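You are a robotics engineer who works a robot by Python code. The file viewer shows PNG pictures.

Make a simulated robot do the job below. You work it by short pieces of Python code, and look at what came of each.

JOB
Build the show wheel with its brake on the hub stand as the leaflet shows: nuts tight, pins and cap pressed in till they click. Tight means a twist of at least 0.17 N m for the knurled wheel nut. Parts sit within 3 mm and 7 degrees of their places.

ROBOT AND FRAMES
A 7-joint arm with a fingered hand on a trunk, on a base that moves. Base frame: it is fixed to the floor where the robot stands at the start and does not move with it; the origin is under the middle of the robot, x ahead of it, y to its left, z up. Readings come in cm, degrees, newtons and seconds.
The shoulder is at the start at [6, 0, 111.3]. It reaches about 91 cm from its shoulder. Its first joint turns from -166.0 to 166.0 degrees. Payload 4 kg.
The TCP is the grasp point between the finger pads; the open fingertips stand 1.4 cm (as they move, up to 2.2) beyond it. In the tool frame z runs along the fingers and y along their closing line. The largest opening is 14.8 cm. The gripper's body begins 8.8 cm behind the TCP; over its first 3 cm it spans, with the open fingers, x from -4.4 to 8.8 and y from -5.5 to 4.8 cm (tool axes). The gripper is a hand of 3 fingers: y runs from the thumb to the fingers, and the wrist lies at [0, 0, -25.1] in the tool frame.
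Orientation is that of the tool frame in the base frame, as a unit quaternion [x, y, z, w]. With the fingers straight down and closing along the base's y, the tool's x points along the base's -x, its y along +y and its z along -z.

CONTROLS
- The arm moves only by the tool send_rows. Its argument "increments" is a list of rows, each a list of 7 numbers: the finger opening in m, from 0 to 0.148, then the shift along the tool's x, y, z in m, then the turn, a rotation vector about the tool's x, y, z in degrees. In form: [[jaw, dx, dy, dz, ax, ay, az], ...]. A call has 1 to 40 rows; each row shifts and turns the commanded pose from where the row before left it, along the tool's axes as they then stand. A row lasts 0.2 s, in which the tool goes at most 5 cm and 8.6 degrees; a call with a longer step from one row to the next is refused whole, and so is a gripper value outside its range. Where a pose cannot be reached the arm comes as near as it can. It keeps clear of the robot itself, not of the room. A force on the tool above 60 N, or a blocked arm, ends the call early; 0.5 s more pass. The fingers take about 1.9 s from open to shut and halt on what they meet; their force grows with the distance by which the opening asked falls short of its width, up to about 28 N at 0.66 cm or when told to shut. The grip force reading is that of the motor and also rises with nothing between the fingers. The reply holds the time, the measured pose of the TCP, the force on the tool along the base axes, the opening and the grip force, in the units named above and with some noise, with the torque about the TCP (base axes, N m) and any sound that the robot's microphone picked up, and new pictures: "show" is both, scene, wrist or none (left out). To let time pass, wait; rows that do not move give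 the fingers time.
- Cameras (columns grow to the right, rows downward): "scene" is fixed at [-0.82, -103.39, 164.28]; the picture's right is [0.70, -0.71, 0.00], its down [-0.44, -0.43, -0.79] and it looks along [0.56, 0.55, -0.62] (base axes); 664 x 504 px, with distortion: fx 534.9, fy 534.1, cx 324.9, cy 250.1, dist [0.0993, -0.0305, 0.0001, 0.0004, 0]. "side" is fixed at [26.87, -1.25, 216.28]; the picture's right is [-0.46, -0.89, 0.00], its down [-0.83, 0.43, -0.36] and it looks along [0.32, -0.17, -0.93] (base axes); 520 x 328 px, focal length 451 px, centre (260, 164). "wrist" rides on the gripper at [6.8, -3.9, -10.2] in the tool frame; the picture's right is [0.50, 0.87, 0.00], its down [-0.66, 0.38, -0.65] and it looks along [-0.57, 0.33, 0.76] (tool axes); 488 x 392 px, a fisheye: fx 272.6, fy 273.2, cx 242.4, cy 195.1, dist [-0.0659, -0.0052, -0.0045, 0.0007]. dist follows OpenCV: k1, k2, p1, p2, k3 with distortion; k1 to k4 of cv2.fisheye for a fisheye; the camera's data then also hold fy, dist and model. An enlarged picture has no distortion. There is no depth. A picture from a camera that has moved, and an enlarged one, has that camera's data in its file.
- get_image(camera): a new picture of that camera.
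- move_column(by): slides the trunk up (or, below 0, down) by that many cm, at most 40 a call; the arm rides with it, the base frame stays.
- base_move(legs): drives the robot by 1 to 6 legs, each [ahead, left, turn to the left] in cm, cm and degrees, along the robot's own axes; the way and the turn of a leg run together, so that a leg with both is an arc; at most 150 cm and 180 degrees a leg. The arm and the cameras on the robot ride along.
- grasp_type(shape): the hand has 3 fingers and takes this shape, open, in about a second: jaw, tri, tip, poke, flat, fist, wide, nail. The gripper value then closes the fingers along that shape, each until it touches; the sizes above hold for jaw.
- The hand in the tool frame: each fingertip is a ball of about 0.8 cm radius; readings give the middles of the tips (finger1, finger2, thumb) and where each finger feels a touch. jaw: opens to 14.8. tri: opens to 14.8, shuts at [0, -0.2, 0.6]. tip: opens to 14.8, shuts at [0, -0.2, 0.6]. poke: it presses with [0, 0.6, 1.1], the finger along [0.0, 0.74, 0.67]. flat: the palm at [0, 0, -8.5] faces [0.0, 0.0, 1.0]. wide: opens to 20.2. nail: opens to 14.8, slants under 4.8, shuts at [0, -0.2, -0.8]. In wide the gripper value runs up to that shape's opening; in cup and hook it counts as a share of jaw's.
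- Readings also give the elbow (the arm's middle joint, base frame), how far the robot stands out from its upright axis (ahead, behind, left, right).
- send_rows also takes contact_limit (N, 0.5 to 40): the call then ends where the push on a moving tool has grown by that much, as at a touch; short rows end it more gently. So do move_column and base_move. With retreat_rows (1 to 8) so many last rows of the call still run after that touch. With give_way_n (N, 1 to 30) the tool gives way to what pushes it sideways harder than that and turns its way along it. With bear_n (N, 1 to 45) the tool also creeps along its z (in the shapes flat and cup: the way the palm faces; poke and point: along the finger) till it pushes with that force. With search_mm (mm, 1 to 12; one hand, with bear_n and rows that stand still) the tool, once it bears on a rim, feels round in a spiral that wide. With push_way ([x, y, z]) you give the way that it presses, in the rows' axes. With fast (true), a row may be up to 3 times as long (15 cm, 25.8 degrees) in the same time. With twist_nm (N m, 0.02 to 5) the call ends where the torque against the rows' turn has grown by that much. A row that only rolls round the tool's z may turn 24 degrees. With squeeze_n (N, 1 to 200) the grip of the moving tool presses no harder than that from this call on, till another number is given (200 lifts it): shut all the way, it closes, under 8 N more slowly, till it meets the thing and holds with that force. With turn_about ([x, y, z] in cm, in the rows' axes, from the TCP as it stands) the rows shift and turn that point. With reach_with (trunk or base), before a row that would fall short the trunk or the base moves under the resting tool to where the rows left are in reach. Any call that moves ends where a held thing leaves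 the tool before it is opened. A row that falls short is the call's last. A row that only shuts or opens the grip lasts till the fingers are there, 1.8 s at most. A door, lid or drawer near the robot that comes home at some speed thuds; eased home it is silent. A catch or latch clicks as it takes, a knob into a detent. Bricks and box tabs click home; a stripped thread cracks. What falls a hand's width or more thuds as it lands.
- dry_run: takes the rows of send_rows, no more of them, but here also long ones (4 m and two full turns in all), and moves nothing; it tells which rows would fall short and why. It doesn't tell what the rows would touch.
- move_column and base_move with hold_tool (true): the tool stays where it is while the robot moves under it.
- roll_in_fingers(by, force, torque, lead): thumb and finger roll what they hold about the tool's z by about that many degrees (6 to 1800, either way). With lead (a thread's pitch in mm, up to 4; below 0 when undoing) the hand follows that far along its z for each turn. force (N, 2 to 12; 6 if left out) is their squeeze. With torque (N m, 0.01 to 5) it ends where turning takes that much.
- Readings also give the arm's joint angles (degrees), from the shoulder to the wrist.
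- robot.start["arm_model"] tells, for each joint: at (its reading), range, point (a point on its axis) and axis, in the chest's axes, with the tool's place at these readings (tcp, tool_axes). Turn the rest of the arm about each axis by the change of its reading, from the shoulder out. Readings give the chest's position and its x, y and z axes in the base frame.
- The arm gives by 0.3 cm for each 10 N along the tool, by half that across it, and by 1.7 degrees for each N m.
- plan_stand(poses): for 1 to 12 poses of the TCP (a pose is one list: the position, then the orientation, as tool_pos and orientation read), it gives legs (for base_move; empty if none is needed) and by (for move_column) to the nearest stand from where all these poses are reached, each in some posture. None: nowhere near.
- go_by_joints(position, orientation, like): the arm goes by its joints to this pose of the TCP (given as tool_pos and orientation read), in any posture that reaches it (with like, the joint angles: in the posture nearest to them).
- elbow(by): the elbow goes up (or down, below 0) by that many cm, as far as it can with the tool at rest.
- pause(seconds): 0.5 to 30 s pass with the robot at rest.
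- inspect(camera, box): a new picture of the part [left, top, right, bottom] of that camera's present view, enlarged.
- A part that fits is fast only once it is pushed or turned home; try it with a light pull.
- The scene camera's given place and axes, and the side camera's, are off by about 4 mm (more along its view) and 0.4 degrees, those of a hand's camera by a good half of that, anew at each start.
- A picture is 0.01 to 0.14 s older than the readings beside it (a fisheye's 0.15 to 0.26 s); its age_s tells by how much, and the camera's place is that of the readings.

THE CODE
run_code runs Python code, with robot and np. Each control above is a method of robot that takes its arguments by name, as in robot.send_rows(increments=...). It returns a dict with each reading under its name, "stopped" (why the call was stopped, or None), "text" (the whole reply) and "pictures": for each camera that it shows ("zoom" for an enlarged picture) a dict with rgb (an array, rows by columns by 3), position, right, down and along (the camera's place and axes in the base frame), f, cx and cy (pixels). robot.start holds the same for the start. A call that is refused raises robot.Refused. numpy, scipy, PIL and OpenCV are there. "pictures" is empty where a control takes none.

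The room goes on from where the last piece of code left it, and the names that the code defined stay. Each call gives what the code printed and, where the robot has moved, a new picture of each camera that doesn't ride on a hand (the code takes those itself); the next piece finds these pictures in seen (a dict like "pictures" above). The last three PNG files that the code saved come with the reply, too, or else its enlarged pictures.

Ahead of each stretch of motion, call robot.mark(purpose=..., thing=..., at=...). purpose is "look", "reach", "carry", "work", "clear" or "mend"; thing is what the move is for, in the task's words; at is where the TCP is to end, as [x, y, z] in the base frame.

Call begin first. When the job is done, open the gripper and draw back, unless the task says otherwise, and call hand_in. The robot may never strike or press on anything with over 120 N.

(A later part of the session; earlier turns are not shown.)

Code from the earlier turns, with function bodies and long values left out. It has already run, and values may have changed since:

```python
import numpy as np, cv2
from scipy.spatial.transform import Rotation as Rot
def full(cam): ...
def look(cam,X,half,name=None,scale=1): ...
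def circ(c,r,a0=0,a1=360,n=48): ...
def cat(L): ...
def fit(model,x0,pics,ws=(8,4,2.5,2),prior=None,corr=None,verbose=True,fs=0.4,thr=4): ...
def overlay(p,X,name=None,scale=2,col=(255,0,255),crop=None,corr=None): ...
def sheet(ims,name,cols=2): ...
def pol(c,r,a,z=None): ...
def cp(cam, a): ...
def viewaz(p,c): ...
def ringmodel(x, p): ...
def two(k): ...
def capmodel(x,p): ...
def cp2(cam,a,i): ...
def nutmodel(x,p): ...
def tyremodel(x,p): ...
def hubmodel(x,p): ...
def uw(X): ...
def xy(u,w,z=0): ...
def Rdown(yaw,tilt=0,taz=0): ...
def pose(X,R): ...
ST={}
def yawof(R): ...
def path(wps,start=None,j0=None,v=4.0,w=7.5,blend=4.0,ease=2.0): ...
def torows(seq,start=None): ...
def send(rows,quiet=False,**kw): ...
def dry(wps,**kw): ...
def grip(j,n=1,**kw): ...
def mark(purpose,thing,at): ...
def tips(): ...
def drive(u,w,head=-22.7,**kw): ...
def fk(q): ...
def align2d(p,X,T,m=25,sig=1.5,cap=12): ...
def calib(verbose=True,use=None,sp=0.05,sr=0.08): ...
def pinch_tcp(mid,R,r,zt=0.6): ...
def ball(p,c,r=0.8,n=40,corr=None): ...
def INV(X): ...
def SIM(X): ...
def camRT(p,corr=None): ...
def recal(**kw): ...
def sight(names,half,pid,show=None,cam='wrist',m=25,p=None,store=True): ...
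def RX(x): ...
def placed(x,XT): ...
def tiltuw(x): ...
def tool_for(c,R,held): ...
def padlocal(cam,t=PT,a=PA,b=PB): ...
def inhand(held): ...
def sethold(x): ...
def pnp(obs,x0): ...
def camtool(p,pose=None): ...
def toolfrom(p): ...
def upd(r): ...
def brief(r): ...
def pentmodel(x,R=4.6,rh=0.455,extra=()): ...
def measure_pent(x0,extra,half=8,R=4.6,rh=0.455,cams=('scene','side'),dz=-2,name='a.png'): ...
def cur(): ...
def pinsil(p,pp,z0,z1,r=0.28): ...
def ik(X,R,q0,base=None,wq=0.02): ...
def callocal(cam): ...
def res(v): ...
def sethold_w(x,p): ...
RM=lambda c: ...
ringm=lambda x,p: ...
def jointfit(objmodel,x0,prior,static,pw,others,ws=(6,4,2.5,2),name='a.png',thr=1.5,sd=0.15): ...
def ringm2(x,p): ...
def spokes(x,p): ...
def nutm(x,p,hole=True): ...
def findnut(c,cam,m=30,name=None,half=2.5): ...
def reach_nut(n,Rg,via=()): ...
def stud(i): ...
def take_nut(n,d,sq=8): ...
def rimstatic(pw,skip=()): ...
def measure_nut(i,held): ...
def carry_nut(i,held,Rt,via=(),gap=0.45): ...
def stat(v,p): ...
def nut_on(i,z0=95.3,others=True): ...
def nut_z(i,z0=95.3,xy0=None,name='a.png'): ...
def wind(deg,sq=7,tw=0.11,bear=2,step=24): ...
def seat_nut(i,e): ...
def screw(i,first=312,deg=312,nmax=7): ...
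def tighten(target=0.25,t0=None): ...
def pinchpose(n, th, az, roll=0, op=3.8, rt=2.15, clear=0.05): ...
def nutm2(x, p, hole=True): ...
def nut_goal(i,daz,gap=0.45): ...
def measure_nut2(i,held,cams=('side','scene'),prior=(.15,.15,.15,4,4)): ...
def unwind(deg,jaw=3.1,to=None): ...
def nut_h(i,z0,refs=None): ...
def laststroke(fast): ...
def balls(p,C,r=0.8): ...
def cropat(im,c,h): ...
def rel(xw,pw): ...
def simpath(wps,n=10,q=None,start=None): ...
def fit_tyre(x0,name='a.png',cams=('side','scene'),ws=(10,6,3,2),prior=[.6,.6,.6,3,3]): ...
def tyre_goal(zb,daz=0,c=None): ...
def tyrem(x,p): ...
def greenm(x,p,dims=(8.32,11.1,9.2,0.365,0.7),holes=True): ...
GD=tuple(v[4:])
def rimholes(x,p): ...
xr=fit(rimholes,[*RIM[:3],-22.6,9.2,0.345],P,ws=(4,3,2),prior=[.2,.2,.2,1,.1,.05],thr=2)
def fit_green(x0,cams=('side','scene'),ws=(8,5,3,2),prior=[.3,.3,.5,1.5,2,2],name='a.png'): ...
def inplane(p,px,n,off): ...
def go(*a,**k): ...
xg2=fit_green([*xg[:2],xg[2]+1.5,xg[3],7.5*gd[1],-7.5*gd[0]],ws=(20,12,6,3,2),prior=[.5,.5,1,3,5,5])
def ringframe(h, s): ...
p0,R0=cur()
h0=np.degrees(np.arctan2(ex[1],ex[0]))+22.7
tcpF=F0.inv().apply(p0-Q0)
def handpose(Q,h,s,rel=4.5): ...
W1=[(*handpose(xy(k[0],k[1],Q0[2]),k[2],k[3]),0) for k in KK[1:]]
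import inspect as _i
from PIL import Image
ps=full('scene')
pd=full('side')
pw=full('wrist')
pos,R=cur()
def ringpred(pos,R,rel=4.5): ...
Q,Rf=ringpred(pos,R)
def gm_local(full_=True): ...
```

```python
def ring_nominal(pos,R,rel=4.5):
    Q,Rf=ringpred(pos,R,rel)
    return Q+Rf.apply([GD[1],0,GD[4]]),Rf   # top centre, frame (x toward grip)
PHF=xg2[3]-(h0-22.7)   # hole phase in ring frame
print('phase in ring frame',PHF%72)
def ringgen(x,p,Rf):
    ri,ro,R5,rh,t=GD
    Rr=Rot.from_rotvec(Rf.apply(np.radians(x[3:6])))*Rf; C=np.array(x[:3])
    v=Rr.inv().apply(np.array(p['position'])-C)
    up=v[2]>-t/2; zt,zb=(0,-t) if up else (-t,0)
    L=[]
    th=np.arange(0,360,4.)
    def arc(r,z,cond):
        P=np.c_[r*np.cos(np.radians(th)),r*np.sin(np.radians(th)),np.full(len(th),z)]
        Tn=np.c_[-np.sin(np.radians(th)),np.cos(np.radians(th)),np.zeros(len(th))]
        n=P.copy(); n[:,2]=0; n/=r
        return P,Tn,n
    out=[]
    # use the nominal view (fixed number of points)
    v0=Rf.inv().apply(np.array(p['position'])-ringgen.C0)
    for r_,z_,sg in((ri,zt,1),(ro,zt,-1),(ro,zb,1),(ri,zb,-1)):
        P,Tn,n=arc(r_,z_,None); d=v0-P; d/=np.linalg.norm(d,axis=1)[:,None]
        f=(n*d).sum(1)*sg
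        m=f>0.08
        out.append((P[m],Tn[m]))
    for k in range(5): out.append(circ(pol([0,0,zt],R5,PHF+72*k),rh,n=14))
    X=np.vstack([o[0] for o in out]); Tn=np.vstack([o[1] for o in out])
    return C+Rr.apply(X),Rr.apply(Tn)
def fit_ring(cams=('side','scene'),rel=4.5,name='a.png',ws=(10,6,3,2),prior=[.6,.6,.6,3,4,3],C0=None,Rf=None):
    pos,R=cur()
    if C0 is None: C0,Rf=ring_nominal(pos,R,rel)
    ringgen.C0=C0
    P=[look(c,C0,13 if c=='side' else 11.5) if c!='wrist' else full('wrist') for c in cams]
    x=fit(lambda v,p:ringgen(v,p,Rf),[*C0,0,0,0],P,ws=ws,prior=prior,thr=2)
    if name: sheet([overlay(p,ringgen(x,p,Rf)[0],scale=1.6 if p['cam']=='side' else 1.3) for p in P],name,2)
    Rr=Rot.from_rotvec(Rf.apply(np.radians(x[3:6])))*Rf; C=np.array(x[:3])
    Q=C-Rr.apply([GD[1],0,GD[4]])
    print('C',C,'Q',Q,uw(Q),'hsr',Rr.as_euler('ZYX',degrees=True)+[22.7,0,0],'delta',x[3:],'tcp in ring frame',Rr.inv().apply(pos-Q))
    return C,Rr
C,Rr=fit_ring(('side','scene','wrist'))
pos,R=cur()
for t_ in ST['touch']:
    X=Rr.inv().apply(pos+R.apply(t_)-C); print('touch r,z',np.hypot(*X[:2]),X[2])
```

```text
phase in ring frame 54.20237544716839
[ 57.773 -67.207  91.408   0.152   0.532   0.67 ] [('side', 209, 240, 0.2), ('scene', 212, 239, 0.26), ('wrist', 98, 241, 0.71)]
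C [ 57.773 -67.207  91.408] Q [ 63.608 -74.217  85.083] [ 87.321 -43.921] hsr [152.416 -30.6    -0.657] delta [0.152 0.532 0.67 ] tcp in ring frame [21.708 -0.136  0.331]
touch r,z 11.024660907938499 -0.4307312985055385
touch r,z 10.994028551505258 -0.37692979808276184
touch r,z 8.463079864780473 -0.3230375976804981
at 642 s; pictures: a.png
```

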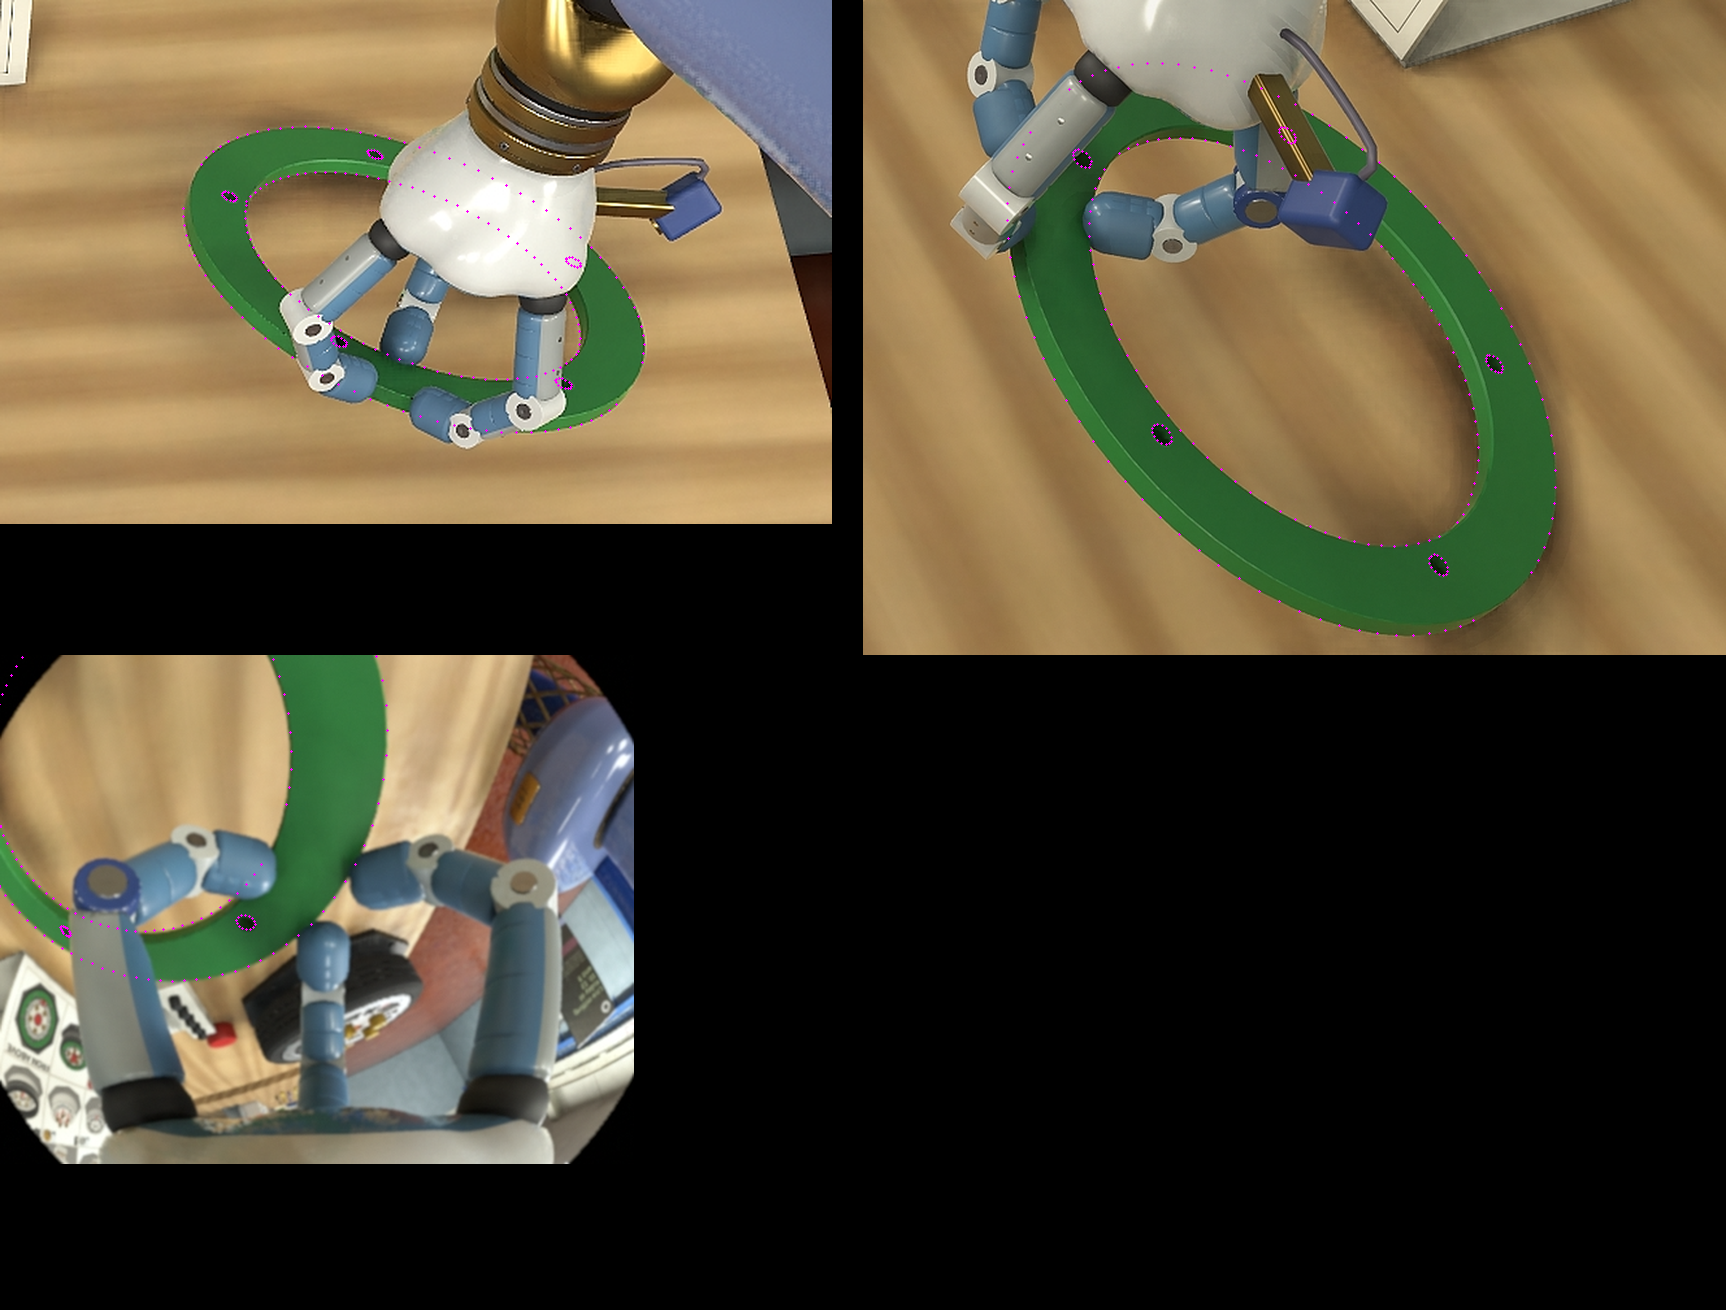

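```python
mark('carry','green ring',W1[-1][0])
r=go(W1[12:],v=2.0,w=3.5,blend=0.5,hold=3,quiet=True)
def show(): print({k:ST[k] for k in('stopped','t','tool_pos','mean force','wrist_force','wrist_torque','gripper_width','finger_force','fingertips','touch','joint angles') if k in ST})
show()
C,Rr=fit_ring(('side','scene','wrist'))
def touches(C,Rr):
    pos,R=cur()
    for t_ in ST['touch']:
        if t_ is None: print('none'); continue
        X=Rr.inv().apply(pos+R.apply(t_)-C); print('touch r,z',round(np.hypot(*X[:2]),2),round(X[2],2))
touches(C,Rr)
```

```text
{'stopped': None, 't': 647.2, 'tool_pos': [57.0, -60.73, 106.72], 'mean force': [-0.09, 0.0, -2.63], 'wrist_force': [-0.2, -0.2, -3.0], 'wrist_torque': [0.03, -0.03, -0.01], 'gripper_width': 2.82, 'finger_force': 9.9, 'fingertips': [[1.73, 0.88, -0.87], [-1.58, 0.95, -0.91], [0.01, -2.73, -0.64]], 'touch': [[1.51, 0.21, -0.21], [-1.39, 0.26, -0.07], [0.02, -2.3, 0.04]], 'joint angles': [44.6, 62.5, 37.0, 67.6, 35.8, 98.1, -120.8]}
[ 56.874 -62.241  96.209   0.033  -0.722   1.008] [('side', 238, 240, 0.15), ('scene', 135, 238, 0.35), ('wrist', 99, 240, 1.22)]
C [ 56.874 -62.241  96.209] Q [ 56.996 -62.54   85.114] [ 76.716 -35.701] hsr [109.945 -84.405  -9.74 ] delta [ 0.033 -0.722  1.008] tcp in ring frame [21.672 -0.015  0.336]
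touch r,z 10.97 -0.27
touch r,z 10.92 -0.42
touch r,z 8.31 -0.3
at 647 s; pictures: scene, side, a.png
```

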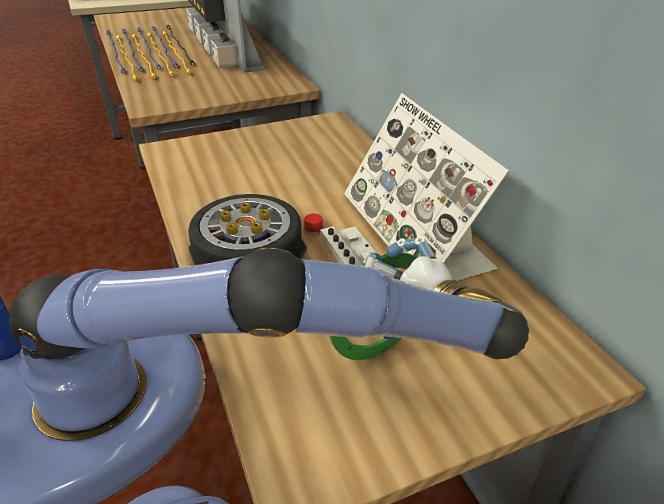

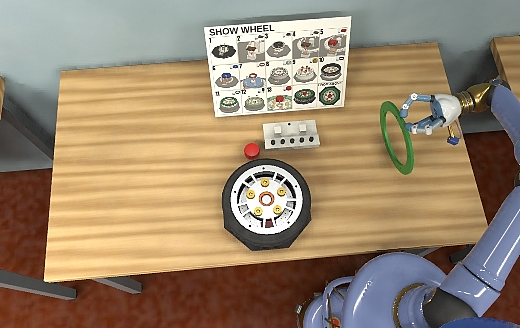

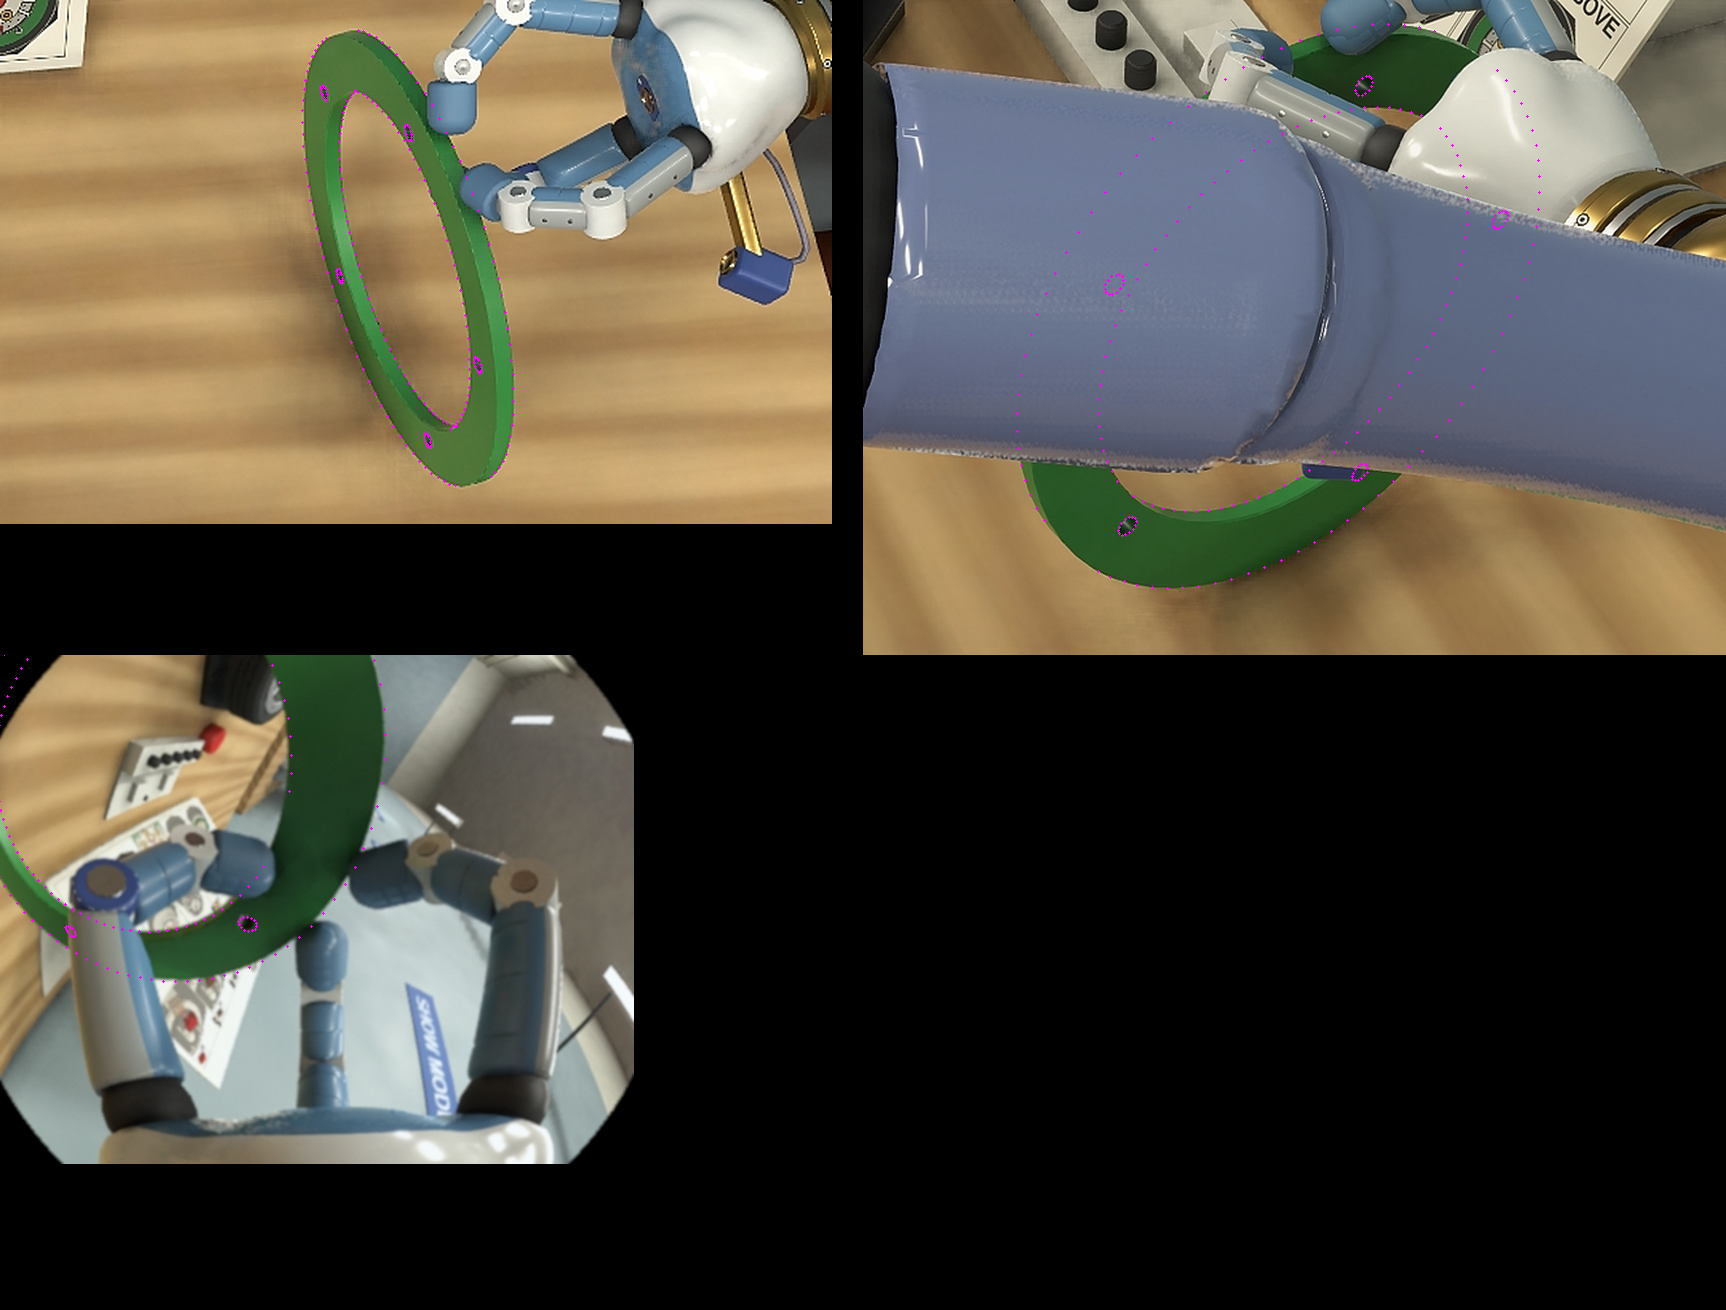

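```python
pos,R=cur()
Wa=[handpose(xy(76.3,-35.6,86.6),100,85), handpose(xy(75,-33.5,94.5),97,86), handpose(xy(65,-13,95.8),90,86), handpose(xy(62.25,-7.6,94.1),90,86)]
mark('carry','green ring',Wa[-1][0])
r=go(Wa,v=2.2,w=3.0,blend=2.0,hold=4,quiet=True)
show()
C,Rr=fit_ring(('side','scene','wrist')); touches(C,Rr)
```

```text
{'stopped': None, 't': 652.1, 'tool_pos': [54.99, -30.0, 116.14], 'mean force': [0.22, 0.05, -3.42], 'wrist_force': [-0.1, 0.4, -4.6], 'wrist_torque': [-0.01, -0.02, 0.02], 'gripper_width': 2.82, 'finger_force': 9.8, 'fingertips': [[1.73, 0.88, -0.87], [-1.73, 0.88, -0.91], [0.0, -2.88, -0.73]], 'touch': [[1.51, 0.18, -0.2], [-1.34, 0.31, -0.19], [-0.01, -2.25, -0.02]], 'joint angles': [46.3, 25.2, 57.3, 126.5, 76.9, 62.1, -138.0]}
[ 54.844 -30.811 105.447   0.125  -1.228   0.989] [('side', 232, 240, 0.23), ('scene', 146, 234, 0.25), ('wrist', 90, 240, 1.09)]
C [ 54.844 -30.811 105.447] Q [ 55.11  -30.665  94.351] [62.675 -7.022] hsr [108.921 -86.916 -18.645] delta [ 0.125 -1.228  0.989] tcp in ring frame [21.702 -0.076  0.471]
touch r,z 10.96 -0.15
touch r,z 11.02 -0.17
touch r,z 8.39 -0.09
at 652 s; pictures: scene, side, a.png
```

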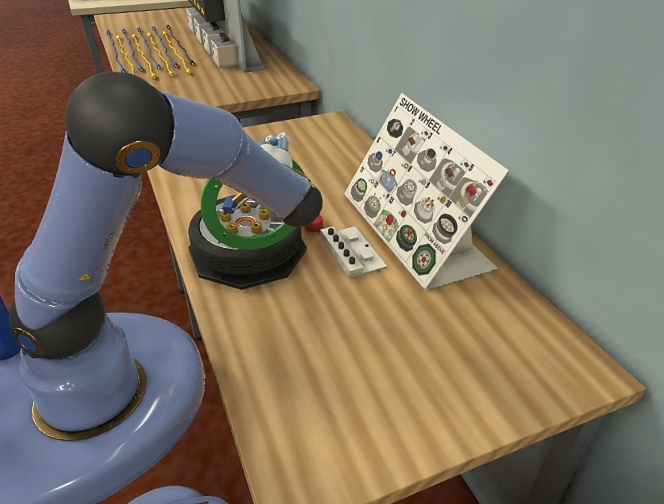

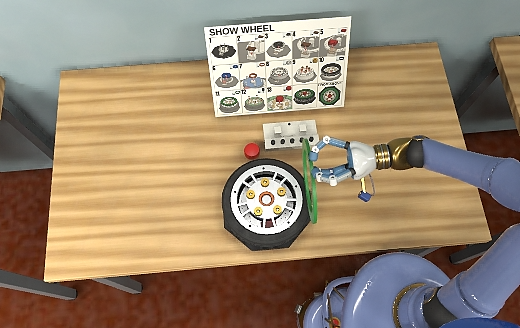

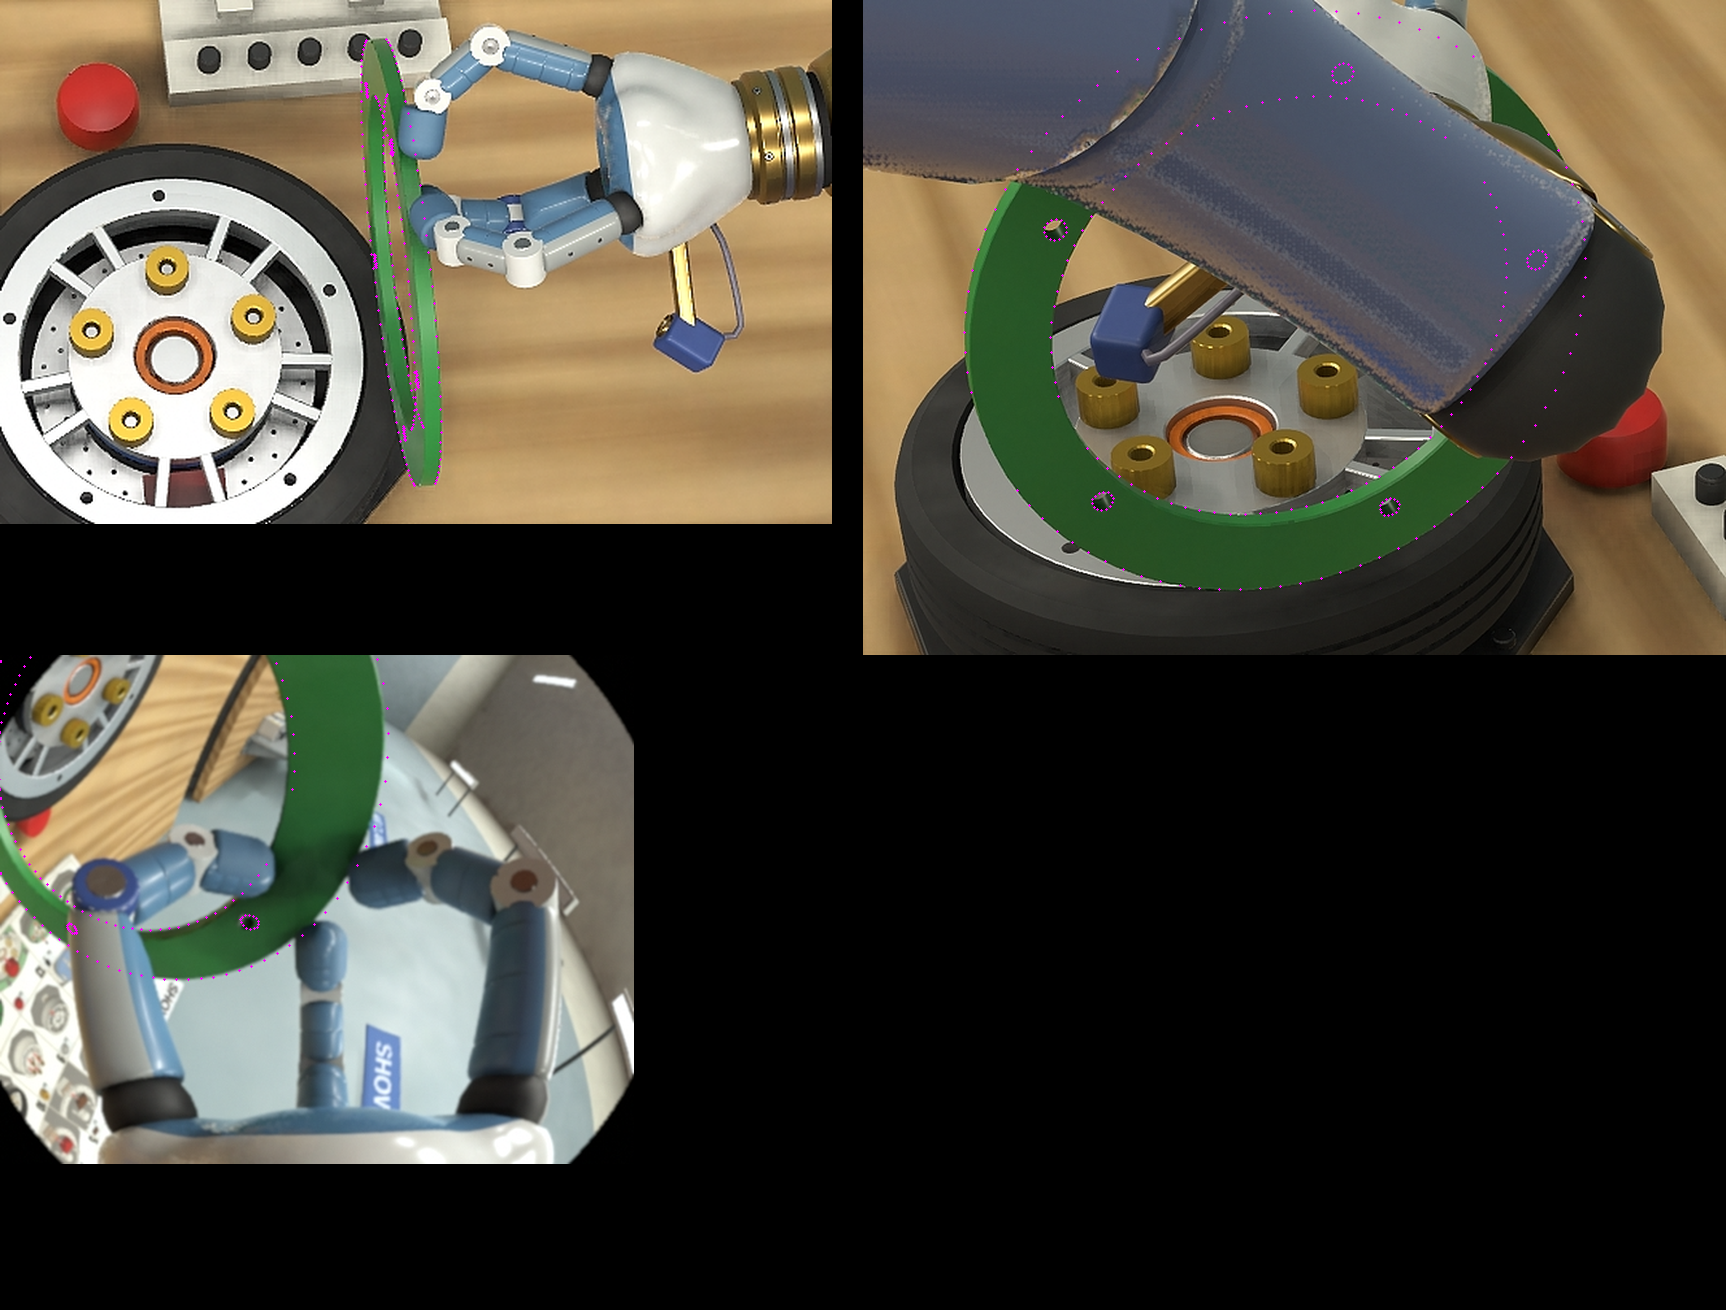

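```python
C,Rr=fit_ring(('side','scene'),name=None)
pos,R=cur()
Qm=C-Rr.apply([GD[1],0,GD[4]])
HR=(Rr.inv().apply(pos-Qm),Rr.inv()*R)
WC=uw(xr[:3]); print('wheel centre',WC)
def hp2(du,r_,z,s,h=90):
    Rt=ringframe(h,s); Qt=xy(WC[0]+du,WC[1]-r_,z)
    return Qt+Rt.apply(HR[0]),Rt*HR[1]
Wb=[hp2(0,11.4,93.9,86.5),hp2(0,11.4,93.4,86)]+[hp2(0,11.4-0.1*(86-s)/41,93.36,s) for s in np.arange(83,44,-3.8)]
print(simpath(Wb,8) if False else '')
d=dry(Wb,v=2.0,w=3.5,blend=0.3)
print(d if not isinstance(d,dict) else d['text'])
```

```text
[ 54.843 -30.81  105.451   0.143  -1.227   1.005] [('side', 230, 240, 0.23), ('scene', 147, 234, 0.24)]
C [ 54.843 -30.81  105.451] Q [ 55.112 -30.666  94.356] [62.677 -7.023] hsr [109.19  -86.91  -18.896] delta [ 0.143 -1.227  1.005] tcp in ring frame [21.698 -0.08   0.471]
wheel centre [62.247  4.162]

15 every row is in reach
fingertips at the last pose, as now bent (base frame): [[59.1, -15.9, 110.3], [62.2, -17.3, 110.2], [59.5, -19.1, 107.7]]
every row is in reach
fingertips at the last pose, as now bent (base frame): [[59.1, -15.9, 110.3], [62.2, -17.3, 110.2], [59.5, -19.1, 107.7]]
at 652 s; pictures: scene, side, 1240_zoom.png, 1241_zoom.png
```

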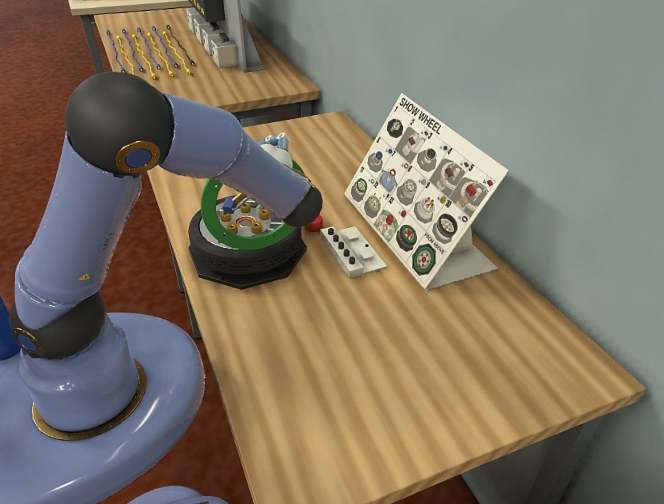

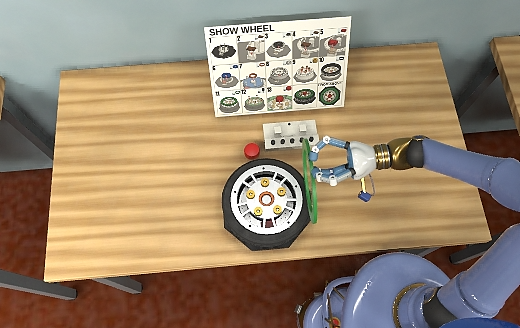

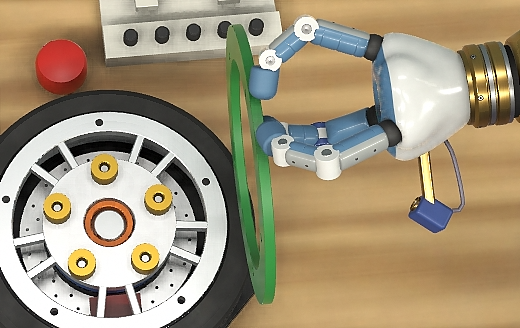

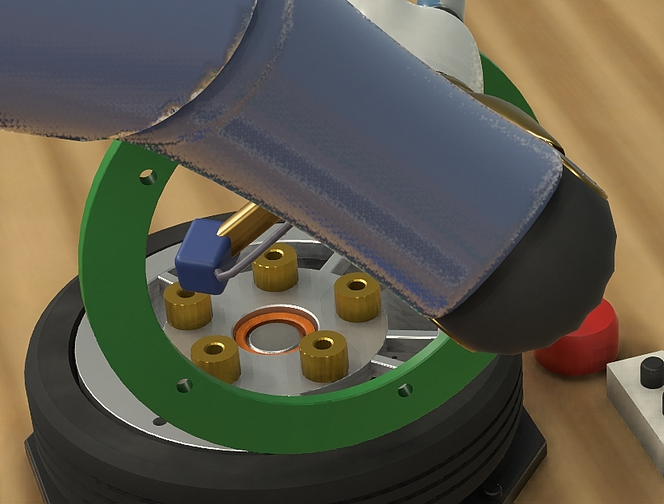

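```python
c=np.array([xr[0],xr[1],93.35])
p=look('scene',xy(WC[0]-6,WC[1]-8,93),6)
X=cat([circ(c,r_,n=120) for r_ in (10.3,11.0,11.5,12.0)])[0]
im=overlay(p,X,scale=2)
sheet([im],'a.png',1)
```

```text
at 652 s; pictures: a.png
```

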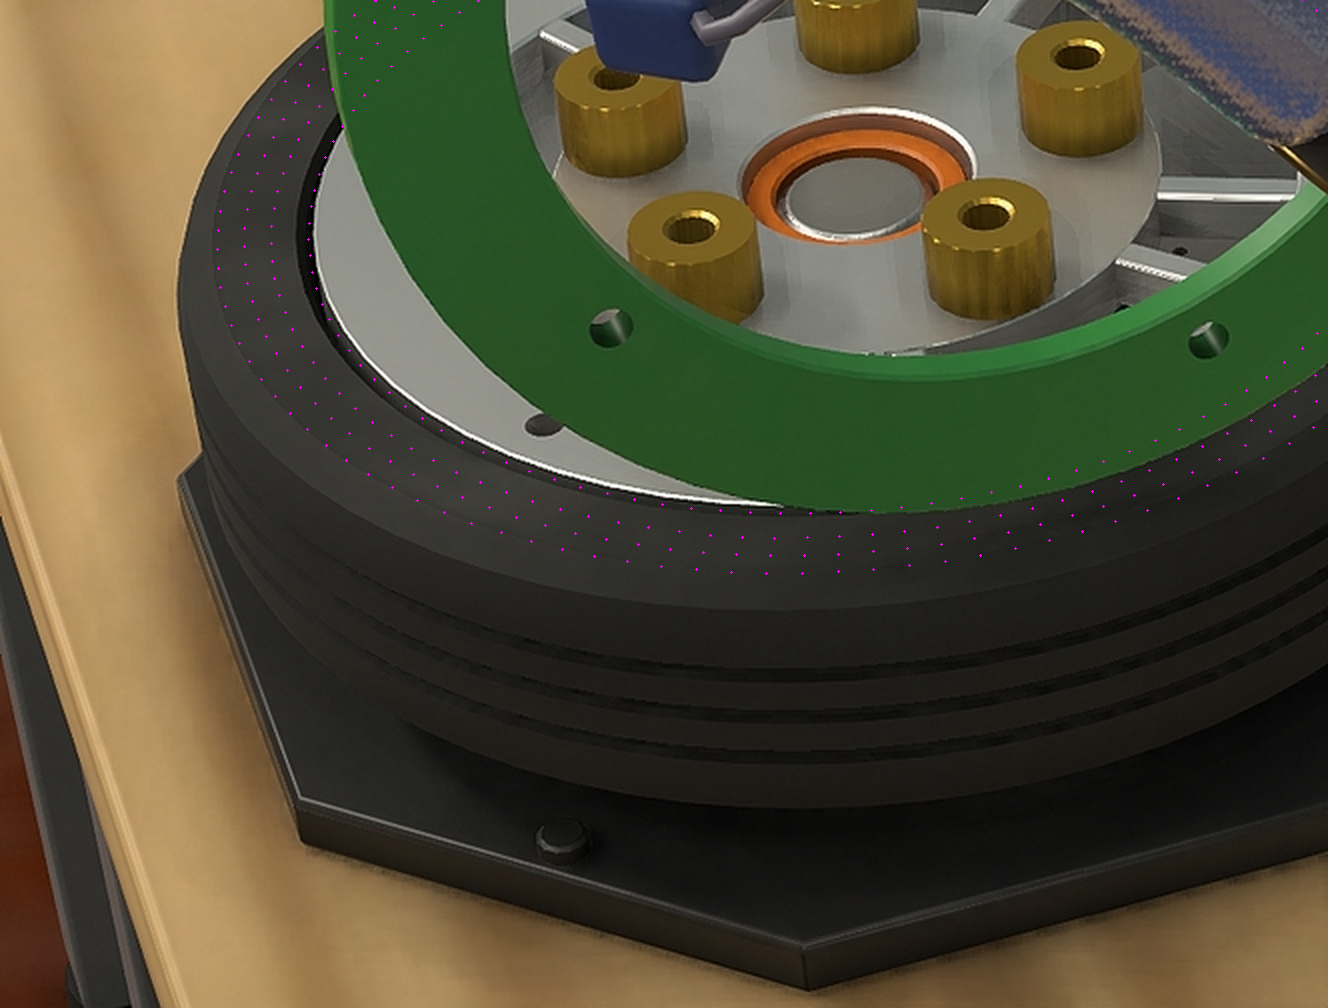

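```python
mark('carry','green ring',Wb[-1][0])
r=go(Wb,v=1.4,w=3.2,blend=0.3,hold=3,quiet=True)
show()
pos,R=cur()
def ring_from_hand():
    pos,R=cur(); Rf=R*HR[1].inv(); Q=pos-Rf.apply(HR[0]); return Q+Rf.apply([GD[1],0,GD[4]]),Rf
C0,Rf=ring_from_hand()
C,Rr=fit_ring(('side','scene','wrist'),C0=C0,Rf=Rf); touches(C,Rr); print('centre uw',uw(C))
```

```text
{'stopped': None, 't': 656.0, 'tool_pos': [60.62, -16.62, 108.93], 'mean force': [0.48, 1.23, -1.41], 'wrist_force': [0.6, 1.6, -1.5], 'wrist_torque': [0.06, -0.01, -0.04], 'gripper_width': 2.82, 'finger_force': 10.2, 'fingertips': [[1.7, 1.0, -0.83], [-1.71, 0.95, -0.84], [-0.05, -2.72, -0.8]], 'touch': [[1.49, 0.34, -0.11], [-1.42, 0.27, -0.12], [-0.22, -2.32, -0.01]], 'joint angles': [-4.1, 21.6, 38.7, 104.1, 29.3, 36.4, -71.1]}
[ 57.588 -23.79  101.821  -0.167   0.205  -0.124] [('side', 217, 239, 0.22), ('scene', 191, 215, 0.34), ('wrist', 93, 235, 1.1)]
C [ 57.588 -23.79  101.821] Q [ 54.766 -30.473  93.42 ] [62.283 -6.978] hsr [ 89.783 -45.048  -0.188] delta [-0.167  0.205 -0.124] tcp in ring frame [21.601  0.012  0.375]
touch r,z 11.01 -0.35
touch r,z 10.87 -0.34
touch r,z 8.22 -0.2
centre uw [62.308  0.276]
at 656 s; pictures: scene, side, a.png
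```

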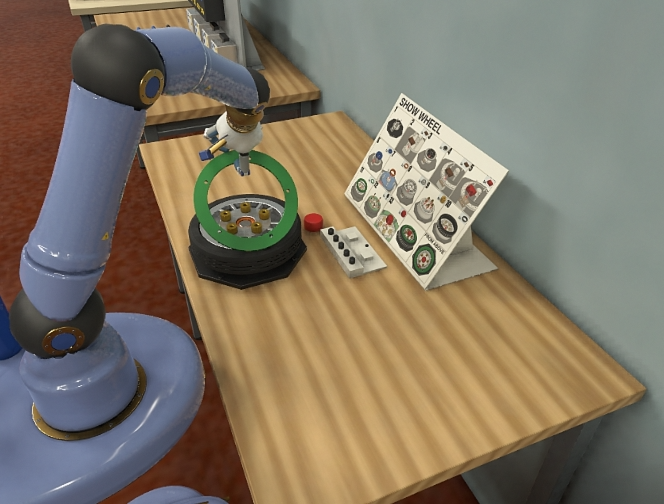

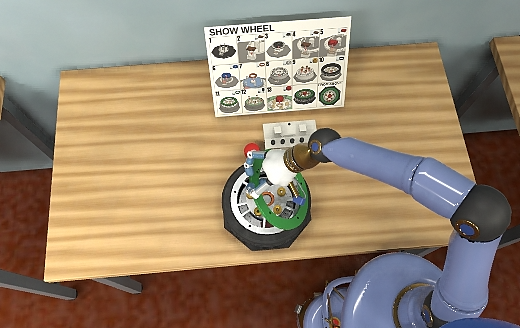

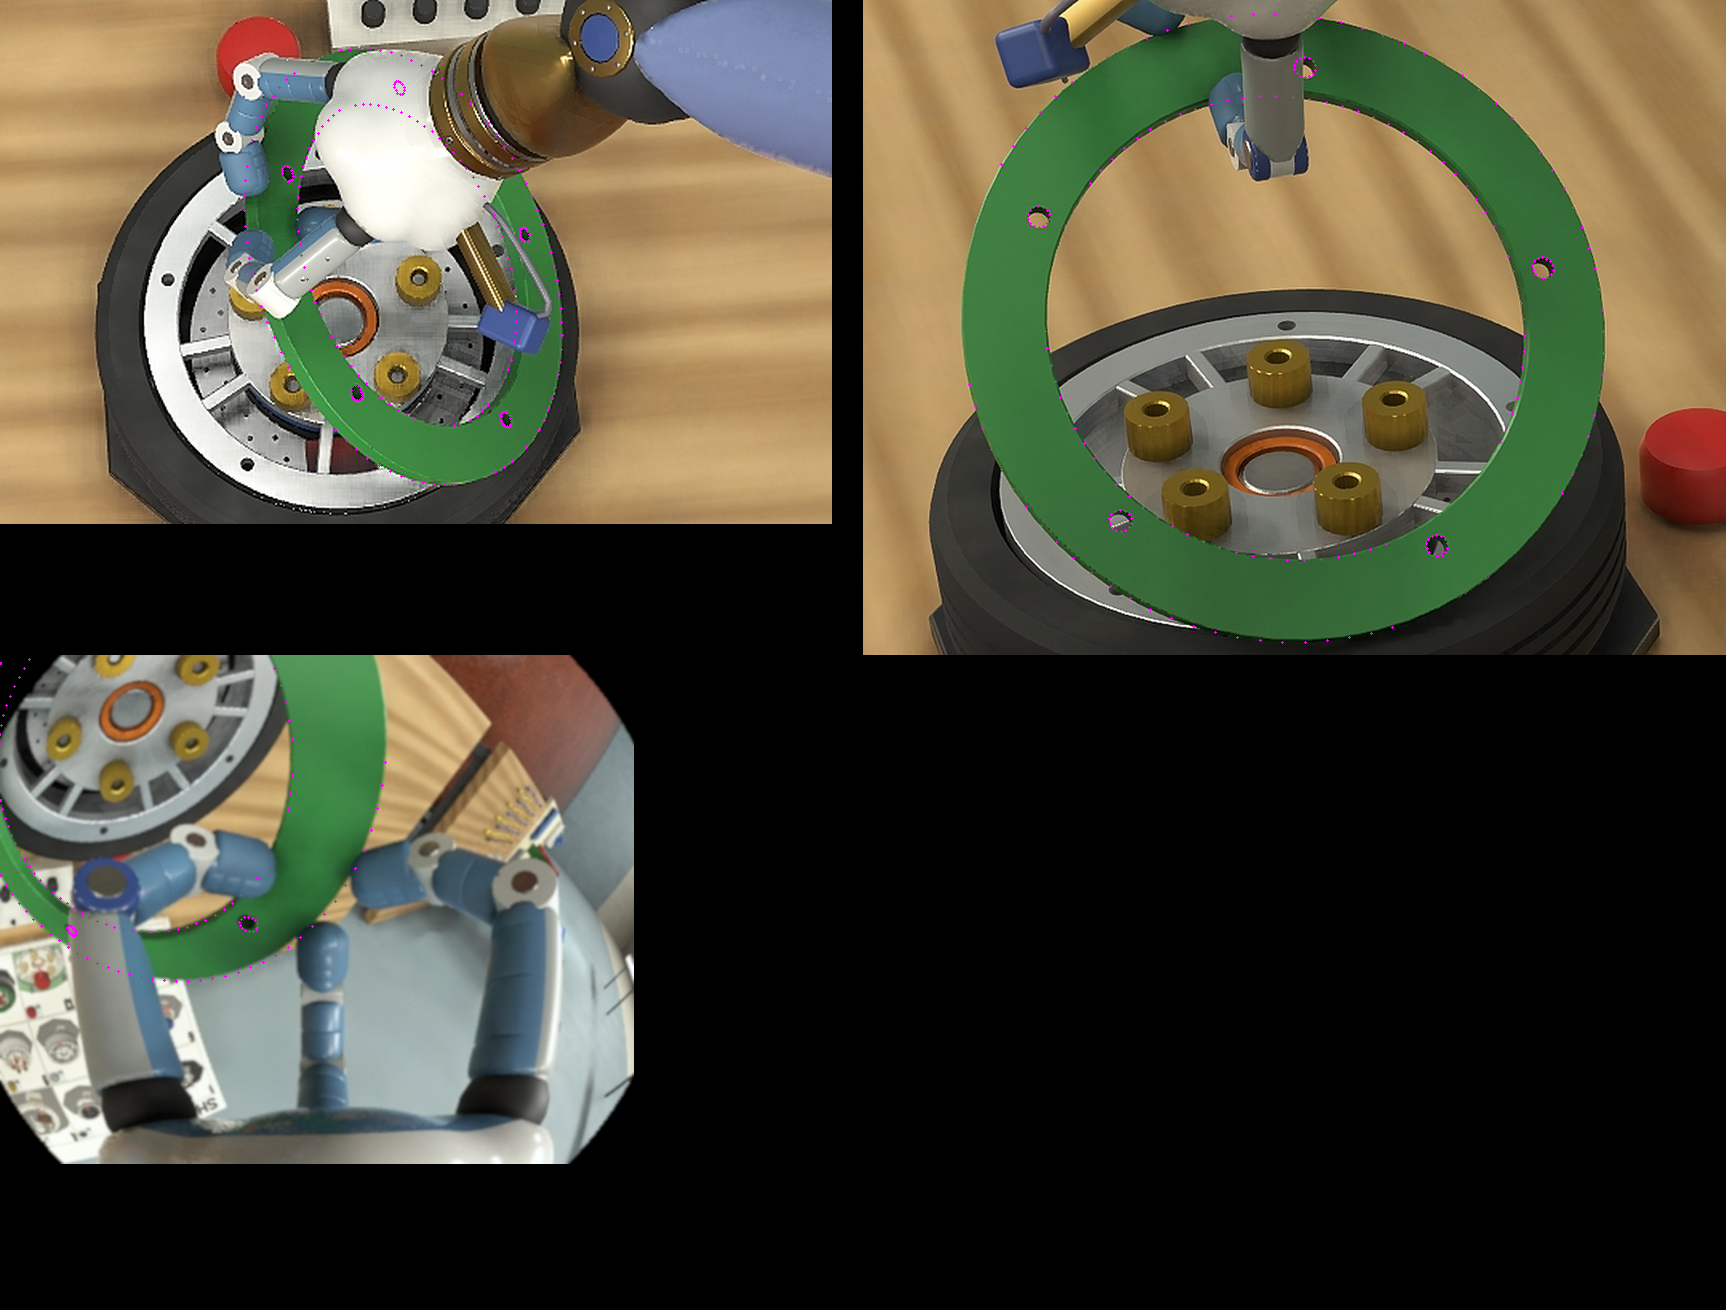

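```python
C,Rr=fit_ring(('side','scene'),C0=C,Rf=Rr,name=None)
pos,R=cur(); Qm=C-Rr.apply([GD[1],0,GD[4]])
HR=(Rr.inv().apply(pos-Qm),Rr.inv()*R)
zq=lambda s:max(93.40,93.51-0.87*np.tan(np.radians(s)))
Wc=[hp2(0.02,11.16,zq(s),s) for s in np.linspace(41,5,10)]
mark('carry','green ring',Wc[-1][0])
r=go(Wc,v=1.4,w=3.2,blend=0.3,hold=3,quiet=True)
show()
C0,Rf=ring_from_hand()
C,Rr=fit_ring(('side','scene','wrist'),C0=C0,Rf=Rf); touches(C,Rr); print('centre uw',uw(C))
```

```text
[ 57.586 -23.791 101.832  -0.047  -0.043   0.009] [('side', 213, 239, 0.21), ('scene', 192, 215, 0.36)]
C [ 57.586 -23.791 101.832] Q [ 54.769 -30.469  93.426] [62.284 -6.973] hsr [ 89.796 -45.09   -0.244] delta [-0.047 -0.043  0.009] tcp in ring frame [21.594  0.009  0.358]
{'stopped': None, 't': 659.7, 'tool_pos': [63.03, -10.76, 95.56], 'mean force': [0.27, -0.18, -1.92], 'wrist_force': [0.0, 0.2, -1.1], 'wrist_torque': [0.01, -0.03, 0.02], 'gripper_width': 2.82, 'finger_force': 10.0, 'fingertips': [[1.7, 1.0, -0.83], [-1.71, 0.95, -0.84], [-0.05, -2.72, -0.8]], 'touch': [[1.5, 0.31, -0.12], [-1.48, 0.29, -0.14], [-0.11, -2.19, -0.05]], 'joint angles': [-47.1, 50.3, 12.4, 63.8, -10.5, 67.1, -29.4]}
[ 58.934 -20.47   95.135  -0.15    0.279   0.434] [('side', 158, 221, 0.48), ('scene', 232, 238, 0.16), ('wrist', 75, 238, 1.22)]
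C [ 58.934 -20.47   95.135] Q [ 54.787 -30.617  93.394] [62.359 -7.103] hsr [90.446 -4.884 -0.365] delta [-0.15   0.279  0.434] tcp in ring frame [21.628 -0.081  0.274]
touch r,z 11.01 -0.43
touch r,z 10.93 -0.42
touch r,z 8.38 -0.28
centre uw [62.268  3.859]
at 660 s; pictures: scene, side, a.png
```

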